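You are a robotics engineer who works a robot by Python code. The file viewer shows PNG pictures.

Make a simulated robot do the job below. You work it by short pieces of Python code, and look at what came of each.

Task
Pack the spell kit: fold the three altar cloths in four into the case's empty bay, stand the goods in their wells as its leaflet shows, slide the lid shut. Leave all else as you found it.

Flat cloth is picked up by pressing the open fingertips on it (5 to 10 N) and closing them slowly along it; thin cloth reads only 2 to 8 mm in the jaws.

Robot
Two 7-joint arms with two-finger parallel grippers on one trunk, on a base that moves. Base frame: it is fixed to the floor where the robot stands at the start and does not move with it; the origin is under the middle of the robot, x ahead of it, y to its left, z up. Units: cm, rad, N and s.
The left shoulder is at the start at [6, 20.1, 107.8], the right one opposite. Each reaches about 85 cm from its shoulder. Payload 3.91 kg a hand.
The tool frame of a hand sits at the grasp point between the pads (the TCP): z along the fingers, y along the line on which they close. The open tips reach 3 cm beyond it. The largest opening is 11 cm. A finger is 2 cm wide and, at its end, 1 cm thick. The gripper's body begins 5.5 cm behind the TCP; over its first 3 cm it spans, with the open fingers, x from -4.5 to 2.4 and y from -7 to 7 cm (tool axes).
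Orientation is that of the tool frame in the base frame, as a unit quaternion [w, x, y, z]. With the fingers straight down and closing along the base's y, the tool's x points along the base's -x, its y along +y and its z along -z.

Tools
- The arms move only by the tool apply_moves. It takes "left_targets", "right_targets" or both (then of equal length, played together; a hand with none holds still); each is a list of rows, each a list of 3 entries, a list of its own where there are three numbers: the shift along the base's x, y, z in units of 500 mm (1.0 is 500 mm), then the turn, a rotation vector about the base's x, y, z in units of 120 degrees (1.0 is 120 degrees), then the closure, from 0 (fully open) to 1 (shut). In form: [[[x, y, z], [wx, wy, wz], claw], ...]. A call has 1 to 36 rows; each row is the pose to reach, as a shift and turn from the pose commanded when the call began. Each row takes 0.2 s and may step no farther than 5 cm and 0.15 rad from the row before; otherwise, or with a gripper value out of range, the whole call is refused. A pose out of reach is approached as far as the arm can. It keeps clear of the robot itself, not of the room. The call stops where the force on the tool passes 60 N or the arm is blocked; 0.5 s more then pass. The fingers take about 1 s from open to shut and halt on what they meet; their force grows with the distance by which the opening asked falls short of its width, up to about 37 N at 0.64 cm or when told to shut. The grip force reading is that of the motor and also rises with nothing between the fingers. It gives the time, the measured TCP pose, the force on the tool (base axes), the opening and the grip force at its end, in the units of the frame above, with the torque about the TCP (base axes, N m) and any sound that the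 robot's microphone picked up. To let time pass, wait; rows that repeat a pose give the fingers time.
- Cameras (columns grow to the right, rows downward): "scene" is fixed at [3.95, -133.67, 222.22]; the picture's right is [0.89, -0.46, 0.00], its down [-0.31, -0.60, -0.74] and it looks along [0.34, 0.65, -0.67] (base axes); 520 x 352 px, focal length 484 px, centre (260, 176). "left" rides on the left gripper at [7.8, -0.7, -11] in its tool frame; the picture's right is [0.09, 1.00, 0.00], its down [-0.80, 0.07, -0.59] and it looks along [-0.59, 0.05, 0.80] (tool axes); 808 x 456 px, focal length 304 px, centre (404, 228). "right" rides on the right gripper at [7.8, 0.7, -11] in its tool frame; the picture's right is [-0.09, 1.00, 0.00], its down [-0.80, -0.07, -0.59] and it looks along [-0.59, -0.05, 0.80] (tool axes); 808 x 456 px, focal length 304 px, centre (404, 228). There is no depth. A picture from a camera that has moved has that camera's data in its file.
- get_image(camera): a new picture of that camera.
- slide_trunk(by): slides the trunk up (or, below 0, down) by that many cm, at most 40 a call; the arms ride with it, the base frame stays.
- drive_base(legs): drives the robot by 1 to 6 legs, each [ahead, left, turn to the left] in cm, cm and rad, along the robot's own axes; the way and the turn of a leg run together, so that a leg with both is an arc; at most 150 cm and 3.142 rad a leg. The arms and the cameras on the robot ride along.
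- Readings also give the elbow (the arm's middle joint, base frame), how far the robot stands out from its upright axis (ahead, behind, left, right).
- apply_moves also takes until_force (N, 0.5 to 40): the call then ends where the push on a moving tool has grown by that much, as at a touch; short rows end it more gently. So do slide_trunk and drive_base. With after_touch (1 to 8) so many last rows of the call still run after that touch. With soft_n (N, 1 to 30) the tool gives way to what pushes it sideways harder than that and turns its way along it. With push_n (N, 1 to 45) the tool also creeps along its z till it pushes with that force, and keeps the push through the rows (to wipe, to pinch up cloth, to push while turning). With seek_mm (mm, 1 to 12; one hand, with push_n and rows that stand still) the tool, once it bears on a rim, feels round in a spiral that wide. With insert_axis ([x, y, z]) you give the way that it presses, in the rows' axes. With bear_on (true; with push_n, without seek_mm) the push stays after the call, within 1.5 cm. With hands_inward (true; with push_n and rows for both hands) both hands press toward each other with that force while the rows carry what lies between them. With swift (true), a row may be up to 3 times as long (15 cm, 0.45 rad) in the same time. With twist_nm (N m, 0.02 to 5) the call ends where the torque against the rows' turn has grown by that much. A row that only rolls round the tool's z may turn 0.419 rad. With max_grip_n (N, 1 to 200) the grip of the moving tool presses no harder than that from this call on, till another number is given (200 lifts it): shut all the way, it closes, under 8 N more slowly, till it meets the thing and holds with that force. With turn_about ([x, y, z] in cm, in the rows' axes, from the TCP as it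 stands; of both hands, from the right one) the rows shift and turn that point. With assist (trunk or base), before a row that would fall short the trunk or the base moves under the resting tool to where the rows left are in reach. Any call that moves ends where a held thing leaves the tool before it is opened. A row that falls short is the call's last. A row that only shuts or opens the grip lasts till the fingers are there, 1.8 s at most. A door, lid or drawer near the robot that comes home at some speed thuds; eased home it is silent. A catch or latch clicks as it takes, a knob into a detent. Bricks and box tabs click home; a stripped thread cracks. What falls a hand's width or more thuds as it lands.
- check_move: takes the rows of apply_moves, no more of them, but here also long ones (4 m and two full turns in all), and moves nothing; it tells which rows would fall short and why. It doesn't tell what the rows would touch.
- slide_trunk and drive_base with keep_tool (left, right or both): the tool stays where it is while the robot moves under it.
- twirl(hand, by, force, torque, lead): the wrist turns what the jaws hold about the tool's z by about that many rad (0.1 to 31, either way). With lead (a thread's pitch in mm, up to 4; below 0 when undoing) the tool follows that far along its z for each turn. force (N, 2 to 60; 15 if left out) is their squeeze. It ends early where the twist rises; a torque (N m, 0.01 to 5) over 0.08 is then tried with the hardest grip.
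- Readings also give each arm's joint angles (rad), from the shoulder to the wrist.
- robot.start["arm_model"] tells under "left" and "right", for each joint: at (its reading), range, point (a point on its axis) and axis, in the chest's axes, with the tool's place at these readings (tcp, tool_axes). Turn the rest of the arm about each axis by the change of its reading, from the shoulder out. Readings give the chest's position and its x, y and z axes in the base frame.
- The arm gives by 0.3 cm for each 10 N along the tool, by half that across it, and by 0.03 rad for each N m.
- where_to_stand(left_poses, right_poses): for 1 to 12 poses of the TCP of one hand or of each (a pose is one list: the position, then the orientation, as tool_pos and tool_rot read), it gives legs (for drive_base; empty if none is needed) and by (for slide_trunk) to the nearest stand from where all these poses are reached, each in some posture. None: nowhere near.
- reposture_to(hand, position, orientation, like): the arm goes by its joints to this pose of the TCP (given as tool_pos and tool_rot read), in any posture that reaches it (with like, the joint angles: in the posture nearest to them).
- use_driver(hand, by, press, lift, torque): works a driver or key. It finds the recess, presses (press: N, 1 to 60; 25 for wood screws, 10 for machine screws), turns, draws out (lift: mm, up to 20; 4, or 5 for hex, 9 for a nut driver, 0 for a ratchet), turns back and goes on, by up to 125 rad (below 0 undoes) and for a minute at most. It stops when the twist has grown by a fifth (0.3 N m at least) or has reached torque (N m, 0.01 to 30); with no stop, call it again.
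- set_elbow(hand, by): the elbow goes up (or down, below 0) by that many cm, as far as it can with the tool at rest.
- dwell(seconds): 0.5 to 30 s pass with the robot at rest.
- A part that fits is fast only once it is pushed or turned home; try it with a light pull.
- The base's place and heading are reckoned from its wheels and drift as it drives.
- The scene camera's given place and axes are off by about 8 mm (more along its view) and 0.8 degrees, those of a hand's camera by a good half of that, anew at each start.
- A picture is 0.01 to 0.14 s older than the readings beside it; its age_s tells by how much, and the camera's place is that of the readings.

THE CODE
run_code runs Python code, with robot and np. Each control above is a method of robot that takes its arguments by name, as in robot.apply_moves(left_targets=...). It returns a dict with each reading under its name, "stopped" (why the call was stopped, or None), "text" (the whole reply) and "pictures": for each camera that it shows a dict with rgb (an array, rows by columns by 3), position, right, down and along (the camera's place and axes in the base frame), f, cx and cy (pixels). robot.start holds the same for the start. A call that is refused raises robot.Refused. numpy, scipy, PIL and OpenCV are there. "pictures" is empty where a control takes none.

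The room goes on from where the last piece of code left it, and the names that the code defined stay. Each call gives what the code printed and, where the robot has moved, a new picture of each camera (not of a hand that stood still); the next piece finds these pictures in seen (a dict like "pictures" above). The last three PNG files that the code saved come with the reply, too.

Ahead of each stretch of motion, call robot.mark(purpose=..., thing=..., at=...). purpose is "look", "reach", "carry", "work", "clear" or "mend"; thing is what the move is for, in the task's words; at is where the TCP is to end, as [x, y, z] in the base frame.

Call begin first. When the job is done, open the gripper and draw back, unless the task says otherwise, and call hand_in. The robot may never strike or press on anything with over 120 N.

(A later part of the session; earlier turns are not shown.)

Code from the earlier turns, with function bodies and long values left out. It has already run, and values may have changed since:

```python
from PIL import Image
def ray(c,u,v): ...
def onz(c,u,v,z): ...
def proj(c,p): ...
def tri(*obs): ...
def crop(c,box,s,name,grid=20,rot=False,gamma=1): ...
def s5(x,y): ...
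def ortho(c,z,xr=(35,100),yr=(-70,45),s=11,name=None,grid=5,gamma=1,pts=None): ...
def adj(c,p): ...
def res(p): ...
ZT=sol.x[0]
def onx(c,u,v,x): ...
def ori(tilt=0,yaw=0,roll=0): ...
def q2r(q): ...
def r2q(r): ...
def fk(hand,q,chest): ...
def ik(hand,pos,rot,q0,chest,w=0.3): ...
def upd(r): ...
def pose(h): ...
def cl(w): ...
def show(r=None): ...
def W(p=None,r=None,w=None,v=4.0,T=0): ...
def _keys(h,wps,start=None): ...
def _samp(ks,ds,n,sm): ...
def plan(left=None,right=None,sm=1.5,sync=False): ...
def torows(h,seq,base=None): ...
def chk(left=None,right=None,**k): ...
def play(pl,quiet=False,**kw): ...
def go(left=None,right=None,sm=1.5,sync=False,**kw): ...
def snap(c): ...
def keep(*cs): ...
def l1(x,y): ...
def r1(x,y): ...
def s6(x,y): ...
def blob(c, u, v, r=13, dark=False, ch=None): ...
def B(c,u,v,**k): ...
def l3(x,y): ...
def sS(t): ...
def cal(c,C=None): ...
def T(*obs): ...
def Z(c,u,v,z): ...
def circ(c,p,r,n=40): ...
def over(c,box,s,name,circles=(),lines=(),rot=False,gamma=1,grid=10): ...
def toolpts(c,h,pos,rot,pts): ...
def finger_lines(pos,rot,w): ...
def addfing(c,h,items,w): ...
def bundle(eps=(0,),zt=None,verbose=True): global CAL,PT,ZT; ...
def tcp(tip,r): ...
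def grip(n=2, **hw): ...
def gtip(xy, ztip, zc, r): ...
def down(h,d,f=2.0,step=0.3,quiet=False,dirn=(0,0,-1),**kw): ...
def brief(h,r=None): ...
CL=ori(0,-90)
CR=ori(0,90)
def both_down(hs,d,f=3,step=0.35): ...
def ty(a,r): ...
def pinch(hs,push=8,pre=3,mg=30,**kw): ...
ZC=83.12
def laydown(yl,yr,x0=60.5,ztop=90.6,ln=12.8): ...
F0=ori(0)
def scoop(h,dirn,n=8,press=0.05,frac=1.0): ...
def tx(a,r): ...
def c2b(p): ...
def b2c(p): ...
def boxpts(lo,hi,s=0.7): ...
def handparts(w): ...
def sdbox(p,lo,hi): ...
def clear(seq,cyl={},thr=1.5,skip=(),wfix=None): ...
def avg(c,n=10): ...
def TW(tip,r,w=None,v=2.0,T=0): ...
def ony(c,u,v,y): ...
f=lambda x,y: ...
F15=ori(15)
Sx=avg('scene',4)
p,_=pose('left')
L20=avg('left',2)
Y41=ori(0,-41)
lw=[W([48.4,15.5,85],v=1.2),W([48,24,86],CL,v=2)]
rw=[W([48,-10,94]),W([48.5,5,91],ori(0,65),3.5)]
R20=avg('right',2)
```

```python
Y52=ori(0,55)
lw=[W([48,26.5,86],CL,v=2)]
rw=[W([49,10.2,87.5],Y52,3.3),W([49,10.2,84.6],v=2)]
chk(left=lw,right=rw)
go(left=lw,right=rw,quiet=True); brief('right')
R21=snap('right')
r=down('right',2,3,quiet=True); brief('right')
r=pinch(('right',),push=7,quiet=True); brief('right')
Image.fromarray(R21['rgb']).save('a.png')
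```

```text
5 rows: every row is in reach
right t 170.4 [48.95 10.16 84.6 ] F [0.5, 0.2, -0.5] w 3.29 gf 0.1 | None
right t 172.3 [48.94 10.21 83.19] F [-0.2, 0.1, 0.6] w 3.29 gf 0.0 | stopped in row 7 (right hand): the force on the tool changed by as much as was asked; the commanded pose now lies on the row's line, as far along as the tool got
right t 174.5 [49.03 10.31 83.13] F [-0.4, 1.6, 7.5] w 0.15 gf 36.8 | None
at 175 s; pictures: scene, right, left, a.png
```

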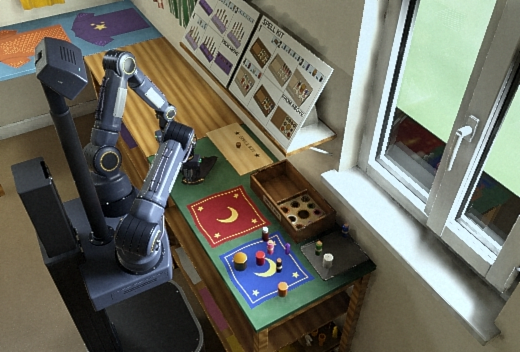

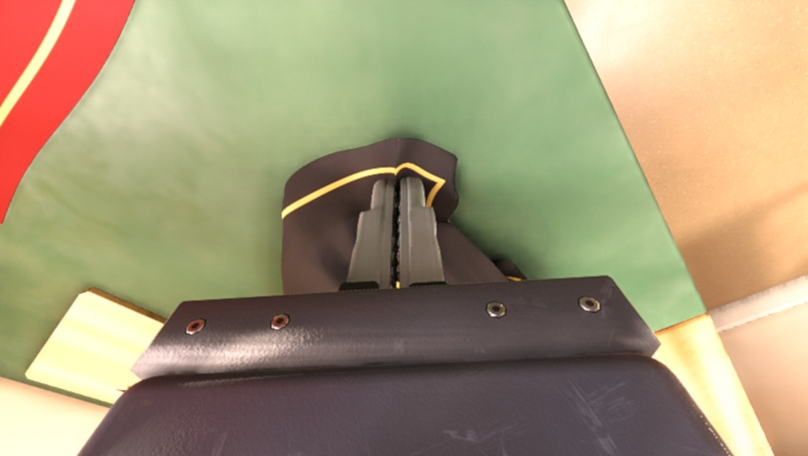

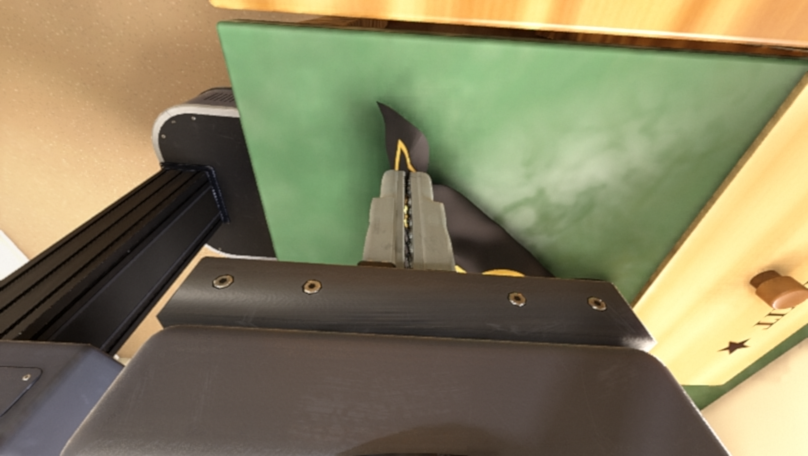

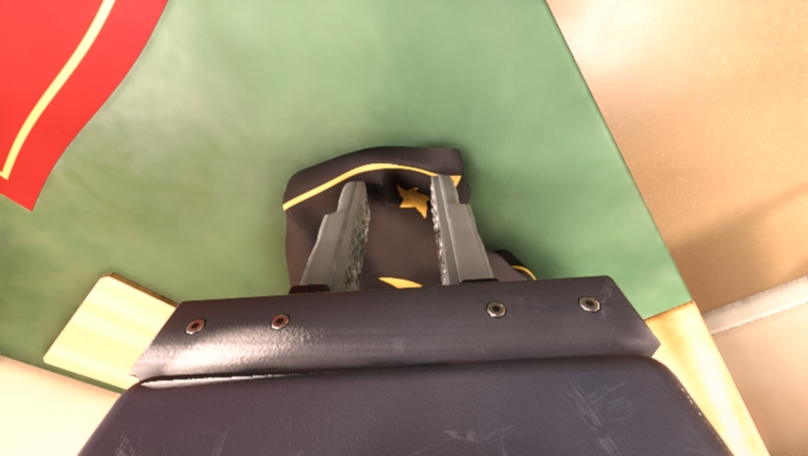

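```python
lw=[W([49,25,90],CL,v=2.5),W([54,23.2,100],v=2.5),W([59,23.2,106.5],v=2.5)]
rw=[W([49,8,90],ori(0,75),v=2.5),W([54,5.2,100],CR,v=2.5),W([59,5.2,106.5],v=2.5)]
chk(left=lw,right=rw,sync=True)
go(left=lw,right=rw,sync=True)
Sx=avg('scene',4); crop(Sx,(150,80,280,210),8,'a.png',grid=0,gamma=.55)
```

```text
13 rows: every row is in reach
t 177.6 stopped: None
  left [ 59.02  22.88 106.53] z [-0.   -0.01 -1.  ] y [ 1.   -0.01 -0.  ] F [-0.4, -6.6, 0.9] w 0.19 gf 37.0 q [ 0.05  0.38 -0.18  1.45 -0.28  1.25 -1.72] elb [29.5, 18.8, 137.2]
  right [ 58.86   5.27 106.24] z [ 0.  0. -1.] y [-1. -0. -0.] F [-0.2, 7.5, 0.9] w 0.15 gf 36.9 q [-0.68  1.1   0.3   0.84 -0.5   1.5  -0.62] elb [40.6, -20.4, 128.7]
  > left joints allow a turn about the tool's z of: [1.396, -5.411]
  > right joints allow a turn about the tool's z of: [4.014, -2.443]
  > robot x, y, heading: [11.27, -13.14, 0.006]
  > chest position: [11.25, -12.63, 107.89]
  > stops so far: 1
at 178 s; pictures: scene, right, left, a.png
```

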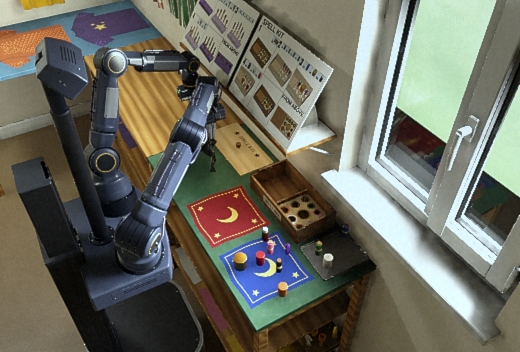

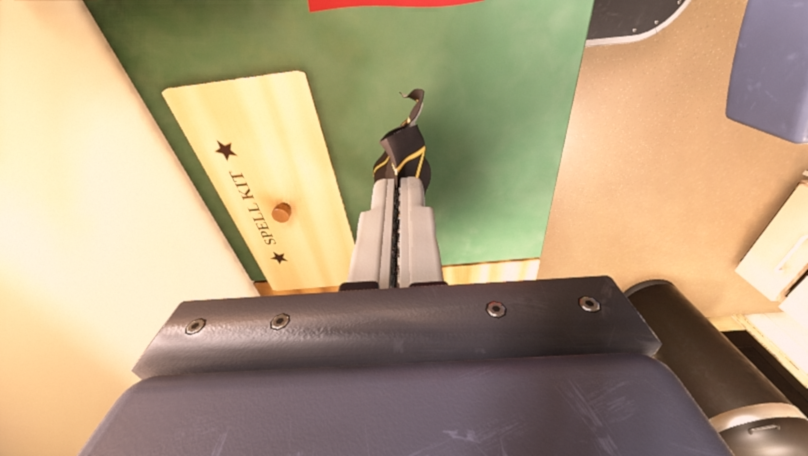

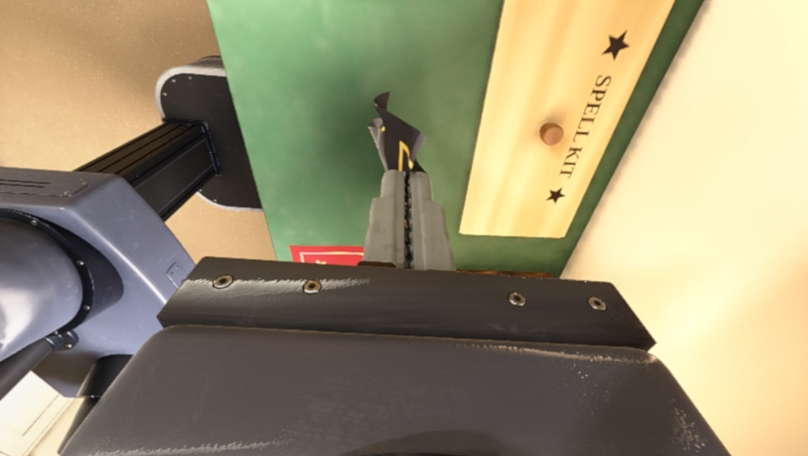

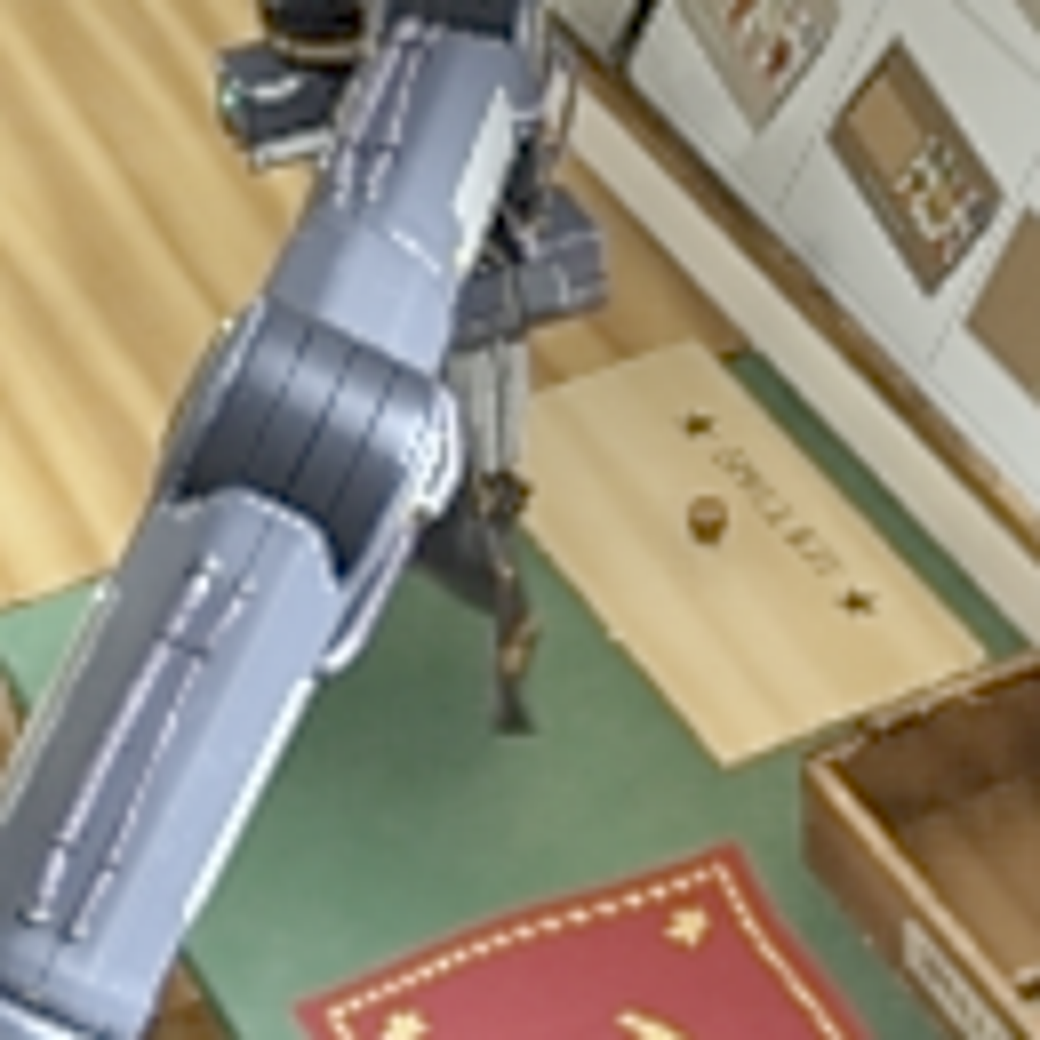

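```python
prof=[(65.5,102.5,32),(64.8,99.5,32),(58,93,32),(50,85.3,32),(45.3,81.0,30)]
f=lambda y,C:[TW([x,y,z],ty(a,C),v=1.8) for x,z,a in prof]
lw,rw=f(22.55,CL),f(5.6,CR)
pl=plan(left=lw,right=rw,sync=True); print(clear(pl['left'],thr=2.5,skip=('table',)),clear(pl['right'],thr=2.5,skip=('table',))); chk(left=lw,right=rw,sync=True)
play(pl)
```

```text
{('body', 'shelf'): (1.59, 0)} {('body', 'shelf'): (2.31, 0)}
23 rows: every row is in reach
t 185.3 stopped: None
  left [43.75 22.81 83.62] z [ 0.5   0.01 -0.86] y [0.86 0.01 0.5 ] F [1.0, -2.5, 0.3] w 0.19 gf 36.8 q [ 0.74  0.51 -0.06  2.42 -0.4  -0.43 -2.02] elb [29.2, 27.8, 131.9]
  right [43.87  5.52 83.64] z [ 0.51 -0.01 -0.86] y [-0.86  0.   -0.51] F [-0.8, 2.7, 0.8] w 0.15 gf 36.6 q [-1.21  1.23 -0.1   1.73 -1.13  0.59  0.58] elb [28.4, -8.8, 128.7]
  > left joints allow a turn about the tool's z of: [1.92, -6.283]
  > right joints allow a turn about the tool's z of: [0.873, -3.665]
  > robot x, y, heading: [11.27, -13.14, 0.006]
  > chest position: [11.15, -12.58, 107.89]
  > stops so far: 1
at 185 s; pictures: scene, right, left
```

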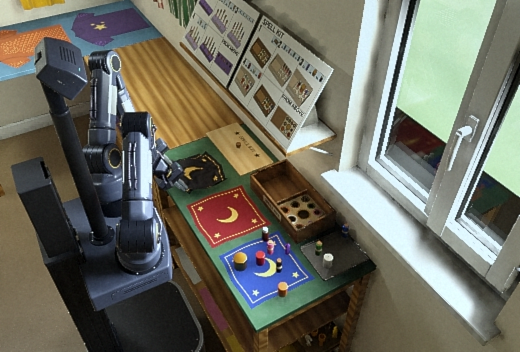

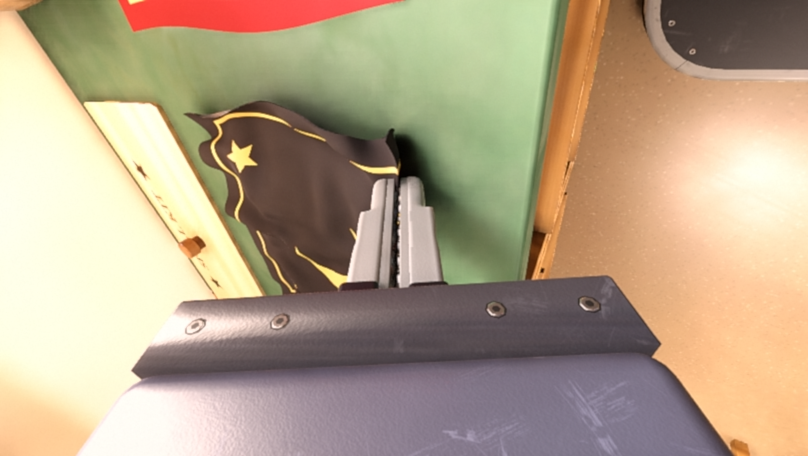

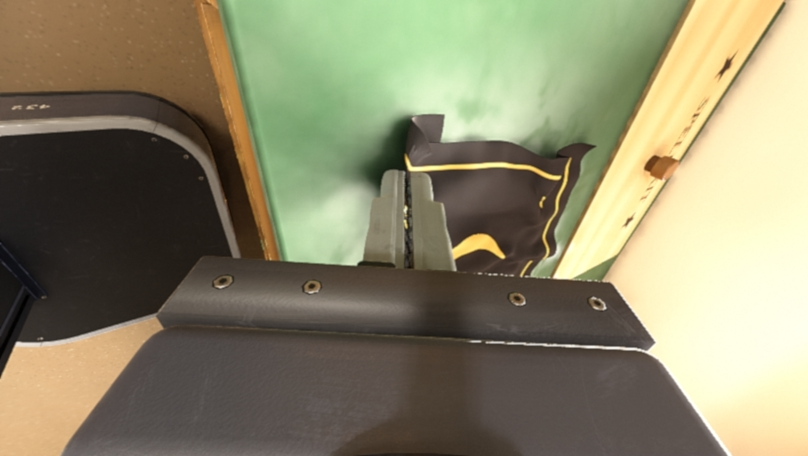

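```python
L21=avg('left',2);R22=avg('right',2)
crop(L21,(380,90,620,290),5,'a.png',grid=0,gamma=.6); crop(R22,(170,80,430,300),4.6,'b.png',grid=0,gamma=.6)
```

```text
at 185 s; pictures: a.png, b.png
```

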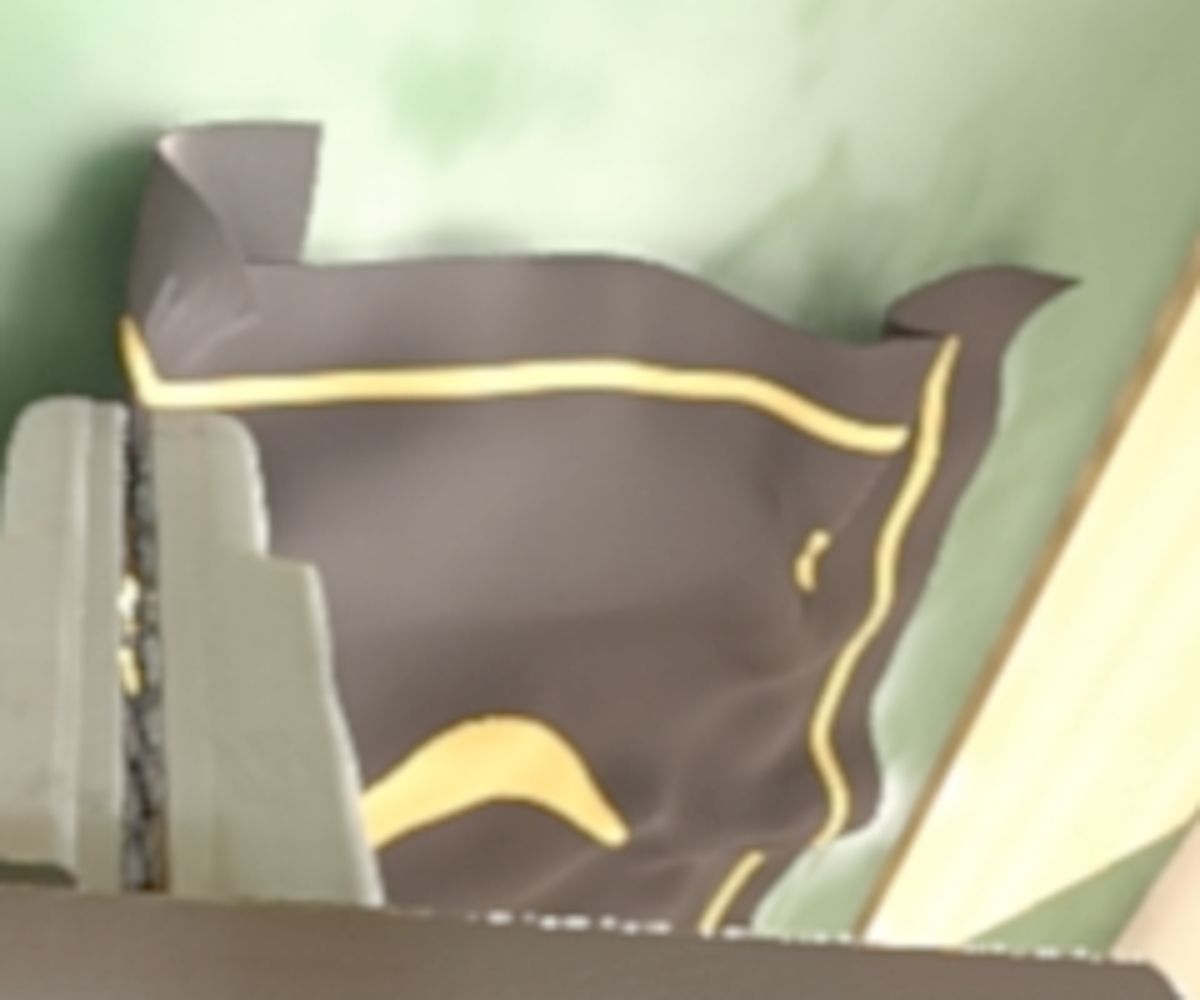

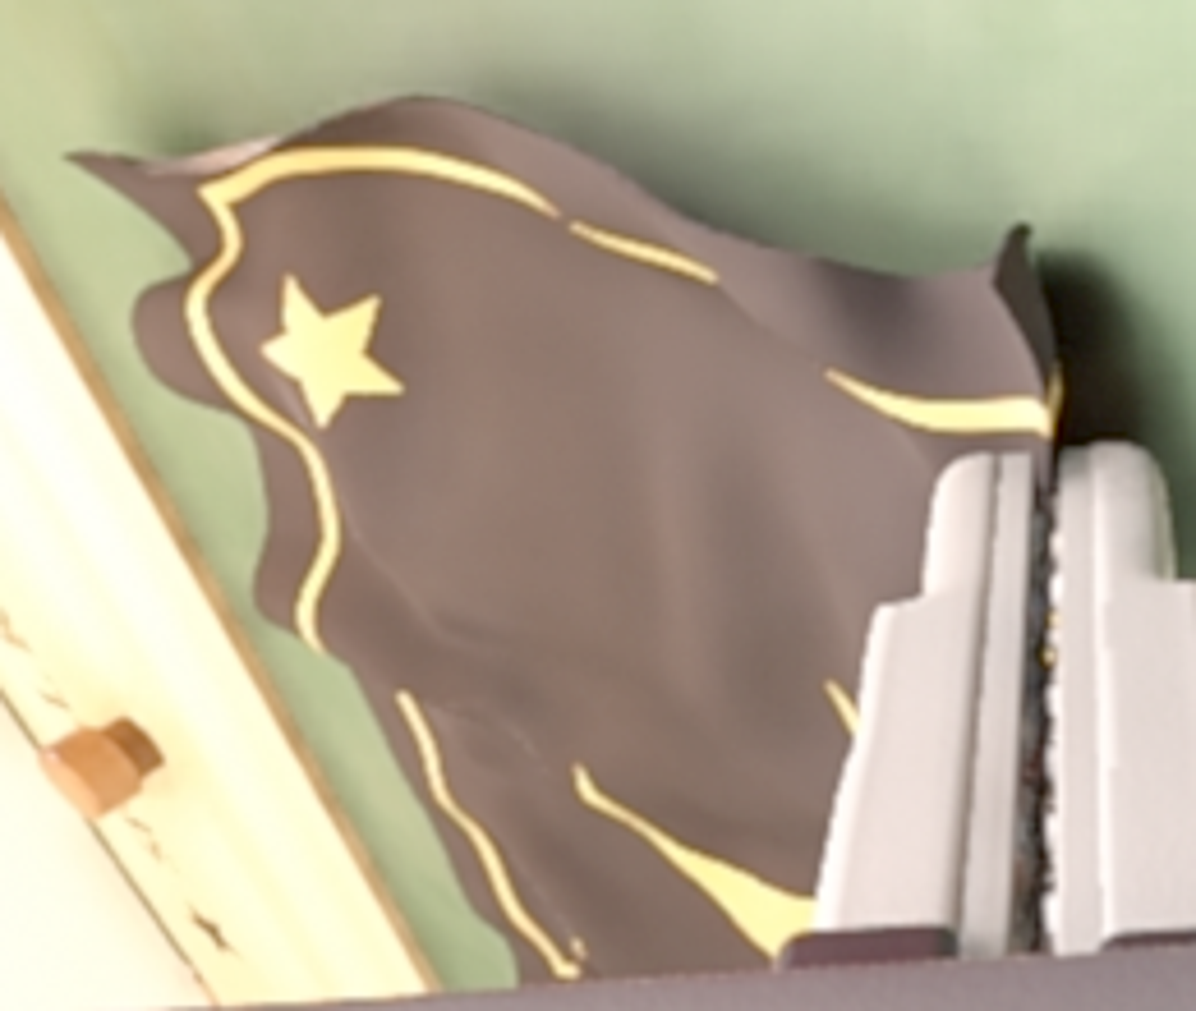

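```python
prof=[(42,82.5,15),(37.8,81.6,5)]
f=lambda y,C:[TW([x,y,z],ty(a,C),v=1.3) for x,z,a in prof]
lw,rw=f(22.7,CL),f(5.6,CR)
chk(left=lw,right=rw,sync=True)
go(left=lw,right=rw,sync=True)
```

```text
7 rows: every row is in reach
t 187.2 stopped: None
  left [37.56 22.77 84.57] z [ 0.09  0.01 -1.  ] y [1.   0.   0.09] F [0.2, -1.3, 1.4] w 0.19 gf 37.1 q [ 0.24  0.42 -0.5   2.39 -0.22  0.09 -2.05] elb [30.3, 21.0, 135.8]
  right [37.59  5.53 84.5 ] z [ 0.08 -0.   -1.  ] y [-1.   -0.   -0.08] F [-0.2, 2.2, 0.3] w 0.15 gf 37.1 q [-0.88  1.17  0.26  1.7  -0.78  0.72  0.14] elb [36.8, -14.9, 128.6]
  > left joints allow a turn about the tool's z of: [1.92, -6.283]
  > right joints allow a turn about the tool's z of: [4.014, -3.316]
  > robot x, y, heading: [11.27, -13.14, 0.006]
  > chest position: [11.17, -12.61, 107.89]
  > stops so far: 1
at 187 s; pictures: scene, right, left
```

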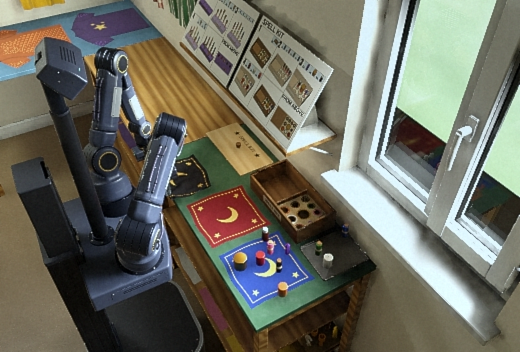

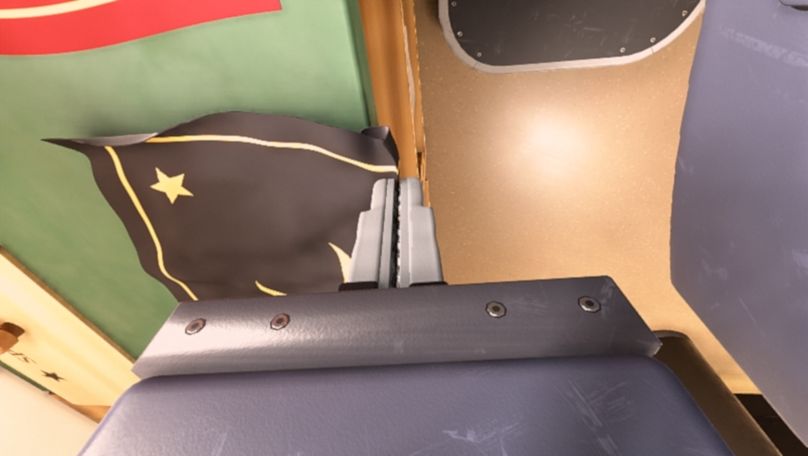

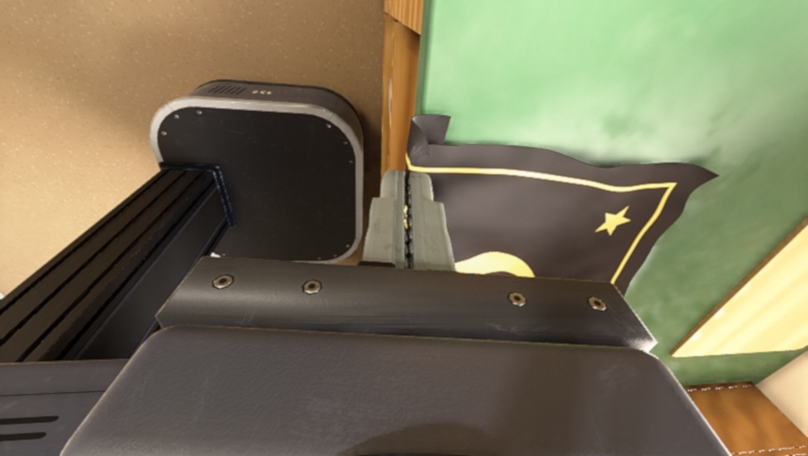

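```python
prof=[(37.3,85,3),(37.8,83,0),(39.6,81.2,0)]
f=lambda y,C:[TW([x,y,z],ty(a,C),v=1.0) for x,z,a in prof]
go(left=f(22.7,CL),right=f(5.6,CR),sync=True,quiet=True)
L22,R23=snap('left'),snap('right')
Image.fromarray(np.vstack([L22['rgb'][60:300,250:750],R23['rgb'][60:300,20:520]])).resize((1000,960)).save('a.png')
```

```text
at 192 s; pictures: scene, right, left, a.png
```

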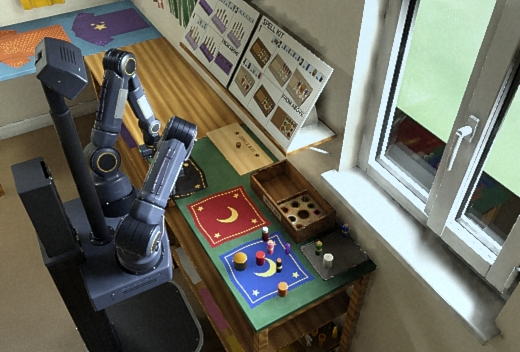

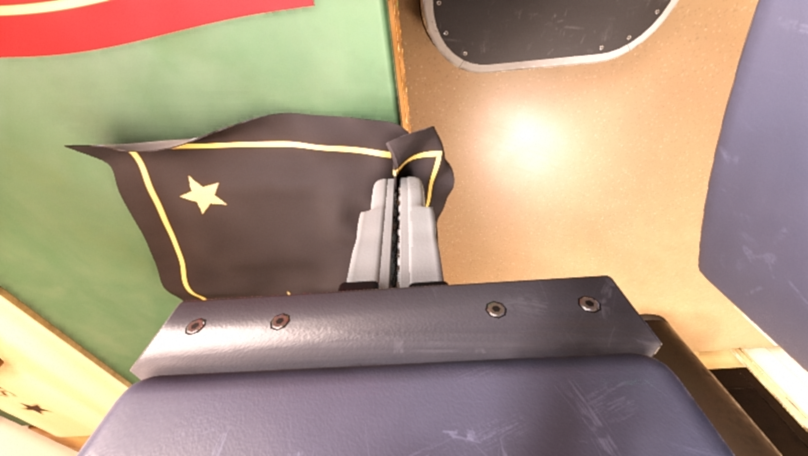

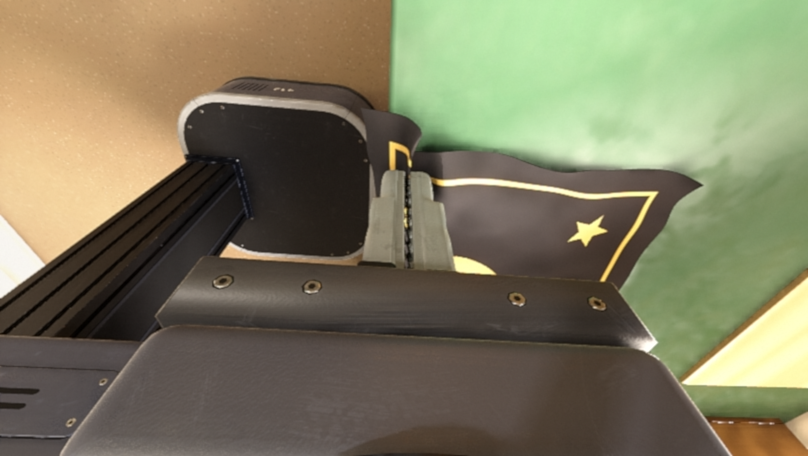

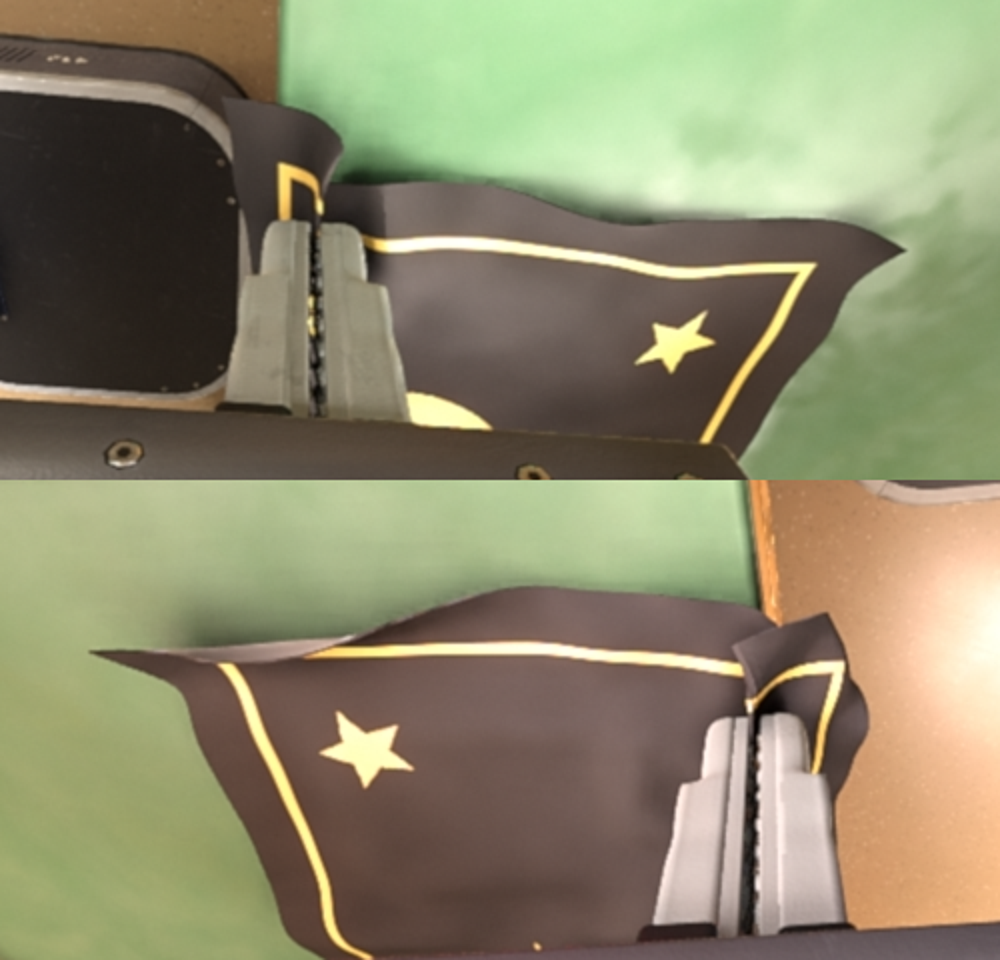

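```python
pl0=pose('left')[0];pr0=pose('right')[0]
lw=[W(pl0+[0,0,.3],None,2.2,T=2.5),W(pl0+[0,0,4],None,3,v=2),W([45.5,22,91],CL,4.5,v=2.5)]
rw=[W(pr0+[0,0,.3],None,2.2,T=2.5),W(pr0+[0,0,4],None,3,v=2),W([45.5,6,91],CR,4.5,v=2.5)]
go(left=lw,right=rw,sync=True,quiet=True)
L23,R24=avg('left',2),avg('right',2)
_=ortho(cal(L23),ZT+.3,(30,62),(-3,31),25,'a.png',grid=2,gamma=.7);_=ortho(cal(R24),ZT+.3,(30,62),(-3,31),25,'b.png',grid=2,gamma=.7)
```

```text
at 195 s; pictures: scene, right, left, a.png, b.png
```

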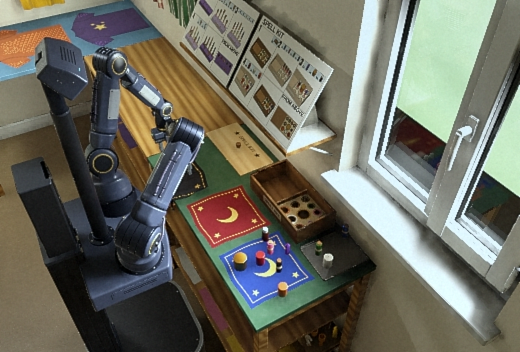

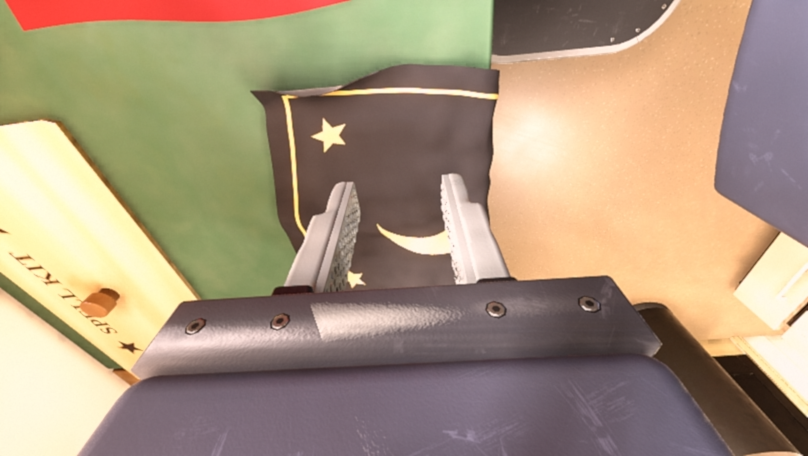

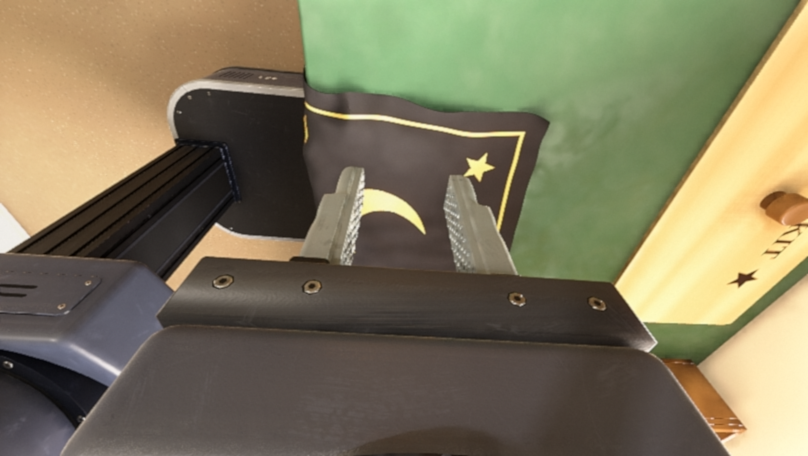

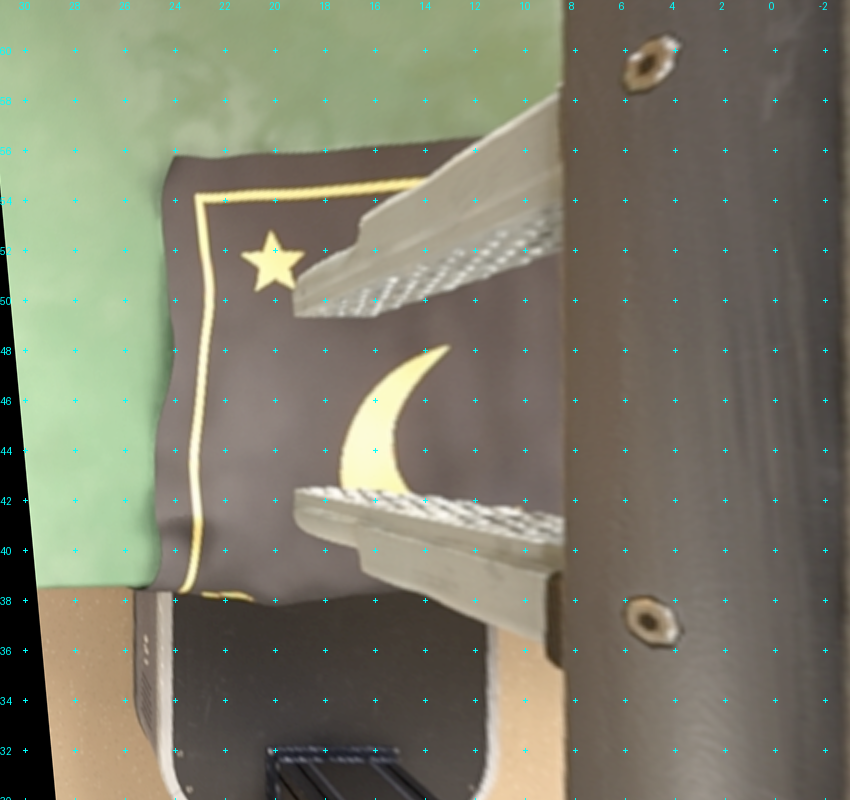

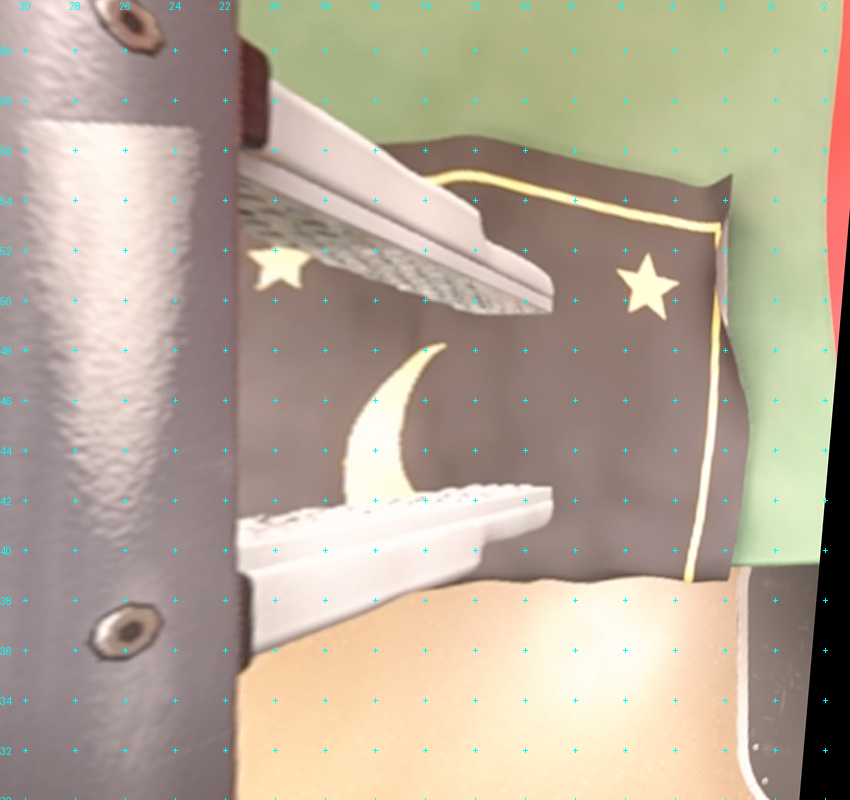

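```python
robot.mark(purpose='mend',thing='fold the black altar cloth in half again',at=[42.9,5.2,ZC])
go(left=[W([43.6,20.8,84.4],CL,4.2,v=2.5)],right=[W([42.9,5.0,84.4],CR,4.2,v=2.5)],quiet=True)
r=both_down(('left','right'),1.8); brief('left'); brief('right')
r=pinch(('left','right'),push=8,quiet=True); brief('left'); brief('right')
```

```text
left t 197.9 [43.64 20.77 83.12] F [0.1, -0.3, 0.1] w 4.28 gf 0.0 | stopped in row 6 (left hand): the force on the tool changed by as much as was asked; the commanded pose now lies on the row's line, as far along as the tool got
right t 197.9 [42.94  5.   83.15] F [0.1, 0.0, 0.0] w 4.15 gf 0.1 | stopped in row 6 (left hand): the force on the tool changed by as much as was asked; the commanded pose now lies on the row's line, as far along as the tool got
left t 200.4 [43.55 20.79 83.09] F [-0.8, -0.4, 8.7] w 0.19 gf 36.8 | None
right t 200.4 [42.81  5.12 83.14] F [-2.4, 1.4, 7.5] w 0.19 gf 37.2 | None
at 200 s; pictures: scene, right, left
```

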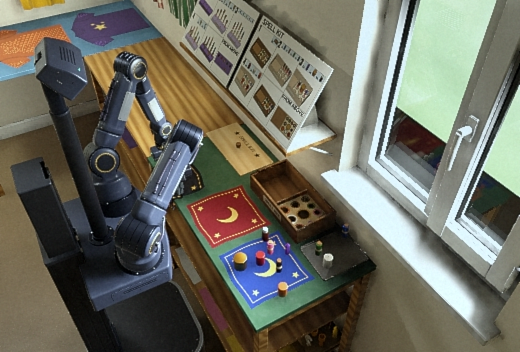

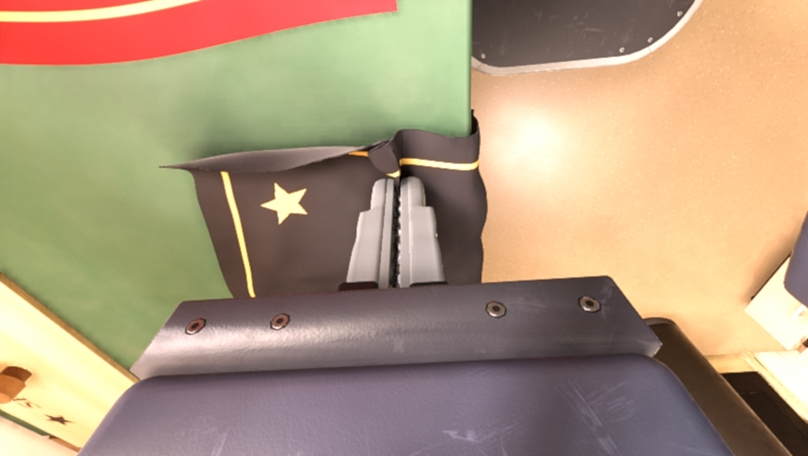

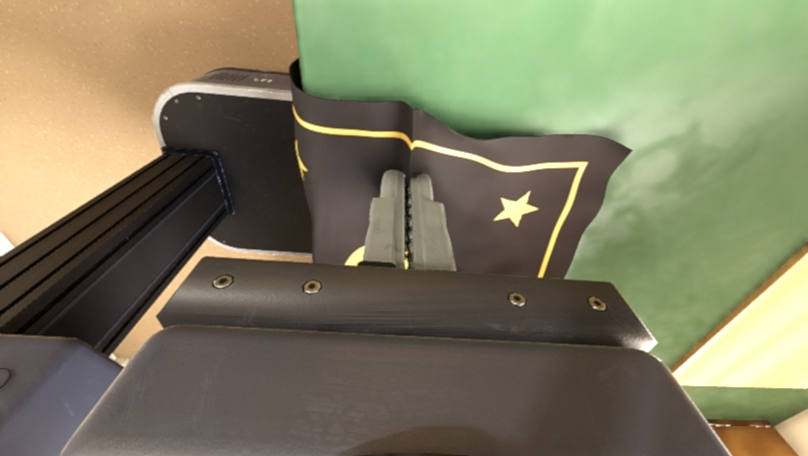

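```python
go(left=[W([46,21.2,91],CL,v=2),W([53,22,95.8],v=2.5),W([60.5,22,95.6],v=2)],right=[W([45.8,5.3,91],CR,v=2),W([53,6,95.8],v=2.5),W([60.5,6,95.6],v=2)],sync=True,quiet=True); brief('left'); brief('right')
L24,R25=snap('left'),snap('right')
lw,rw=laydown(22.0,6.0,60.5,90.6,13.5)
go(left=lw,right=rw,sync=True,quiet=True); brief('left'); brief('right')
Image.fromarray(np.vstack([L24['rgb'][20:260,200:700],R25['rgb'][20:260,150:650]])).resize((1000,960)).save('a.png')
```

```text
left t 203.9 [60.49 22.01 95.31] F [-0.1, -0.3, -0.2] w 0.19 gf 36.9 | None
right t 203.9 [60.56  5.88 95.2 ] F [-0.2, -0.1, 0.0] w 0.19 gf 37.3 | None
left t 207.4 [45.49 21.93 83.61] F [1.1, -0.9, -1.4] w 0.19 gf 37.2 | None
right t 207.4 [45.52  5.99 83.62] F [0.0, -0.4, 0.2] w 0.19 gf 37.1 | None
at 207 s; pictures: scene, right, left, a.png
```

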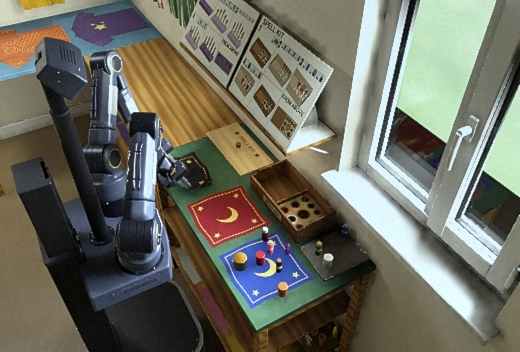

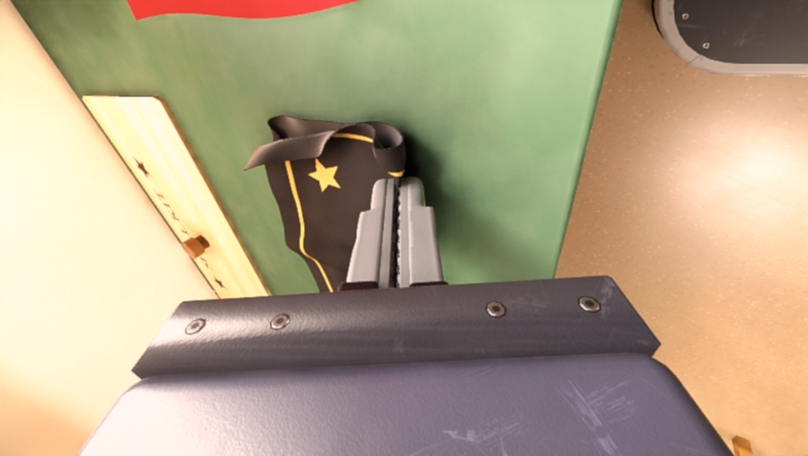

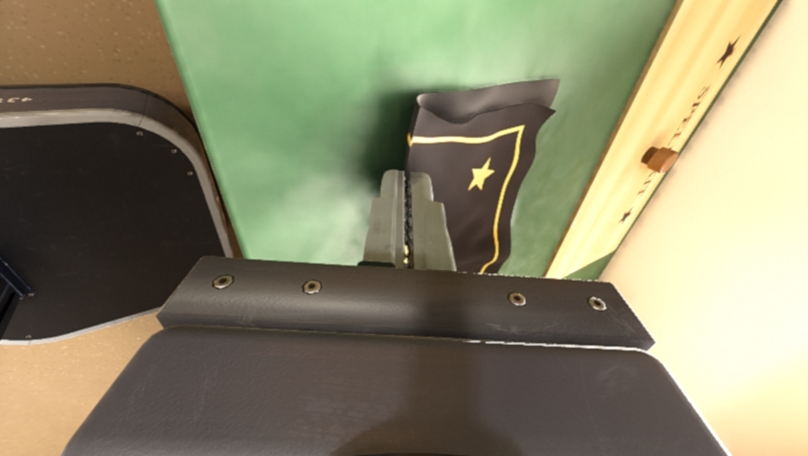

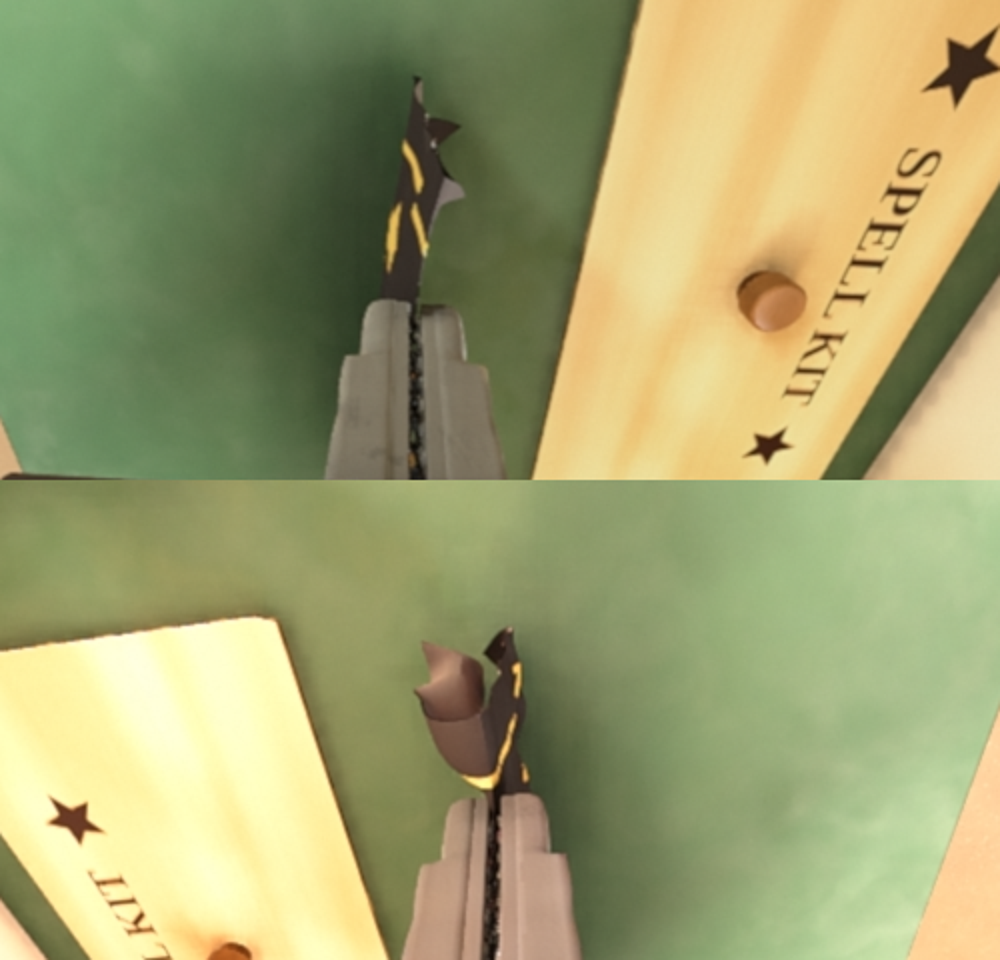

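```python
pl0,rl0=pose('left'); pr0,rr0=pose('right')
lw=[W(pl0+[0,0,.5],None,1.6,T=2.5),W(pl0+[-2,0,4.5],None,2,v=2),W([51,21,90],CL,2,v=2.5)]
rw=[W(pr0+[0,0,.5],None,1.6,T=2.5),W(pr0+[-2,0,4.5],None,2,v=2),W([51,7,90],CR,1.2,v=2.5)]
go(left=lw,right=rw,sync=True,quiet=True)
L25,R26=avg('left',2),avg('right',2)
_=ortho(cal(L25),ZT+.3,(42,62),(-3,31),30,'a.png',grid=2,gamma=.7);_=ortho(cal(R26),ZT+.3,(42,62),(-3,31),30,'b.png',grid=2,gamma=.7)
```

```text
at 211 s; pictures: scene, right, left, a.png, b.png
```

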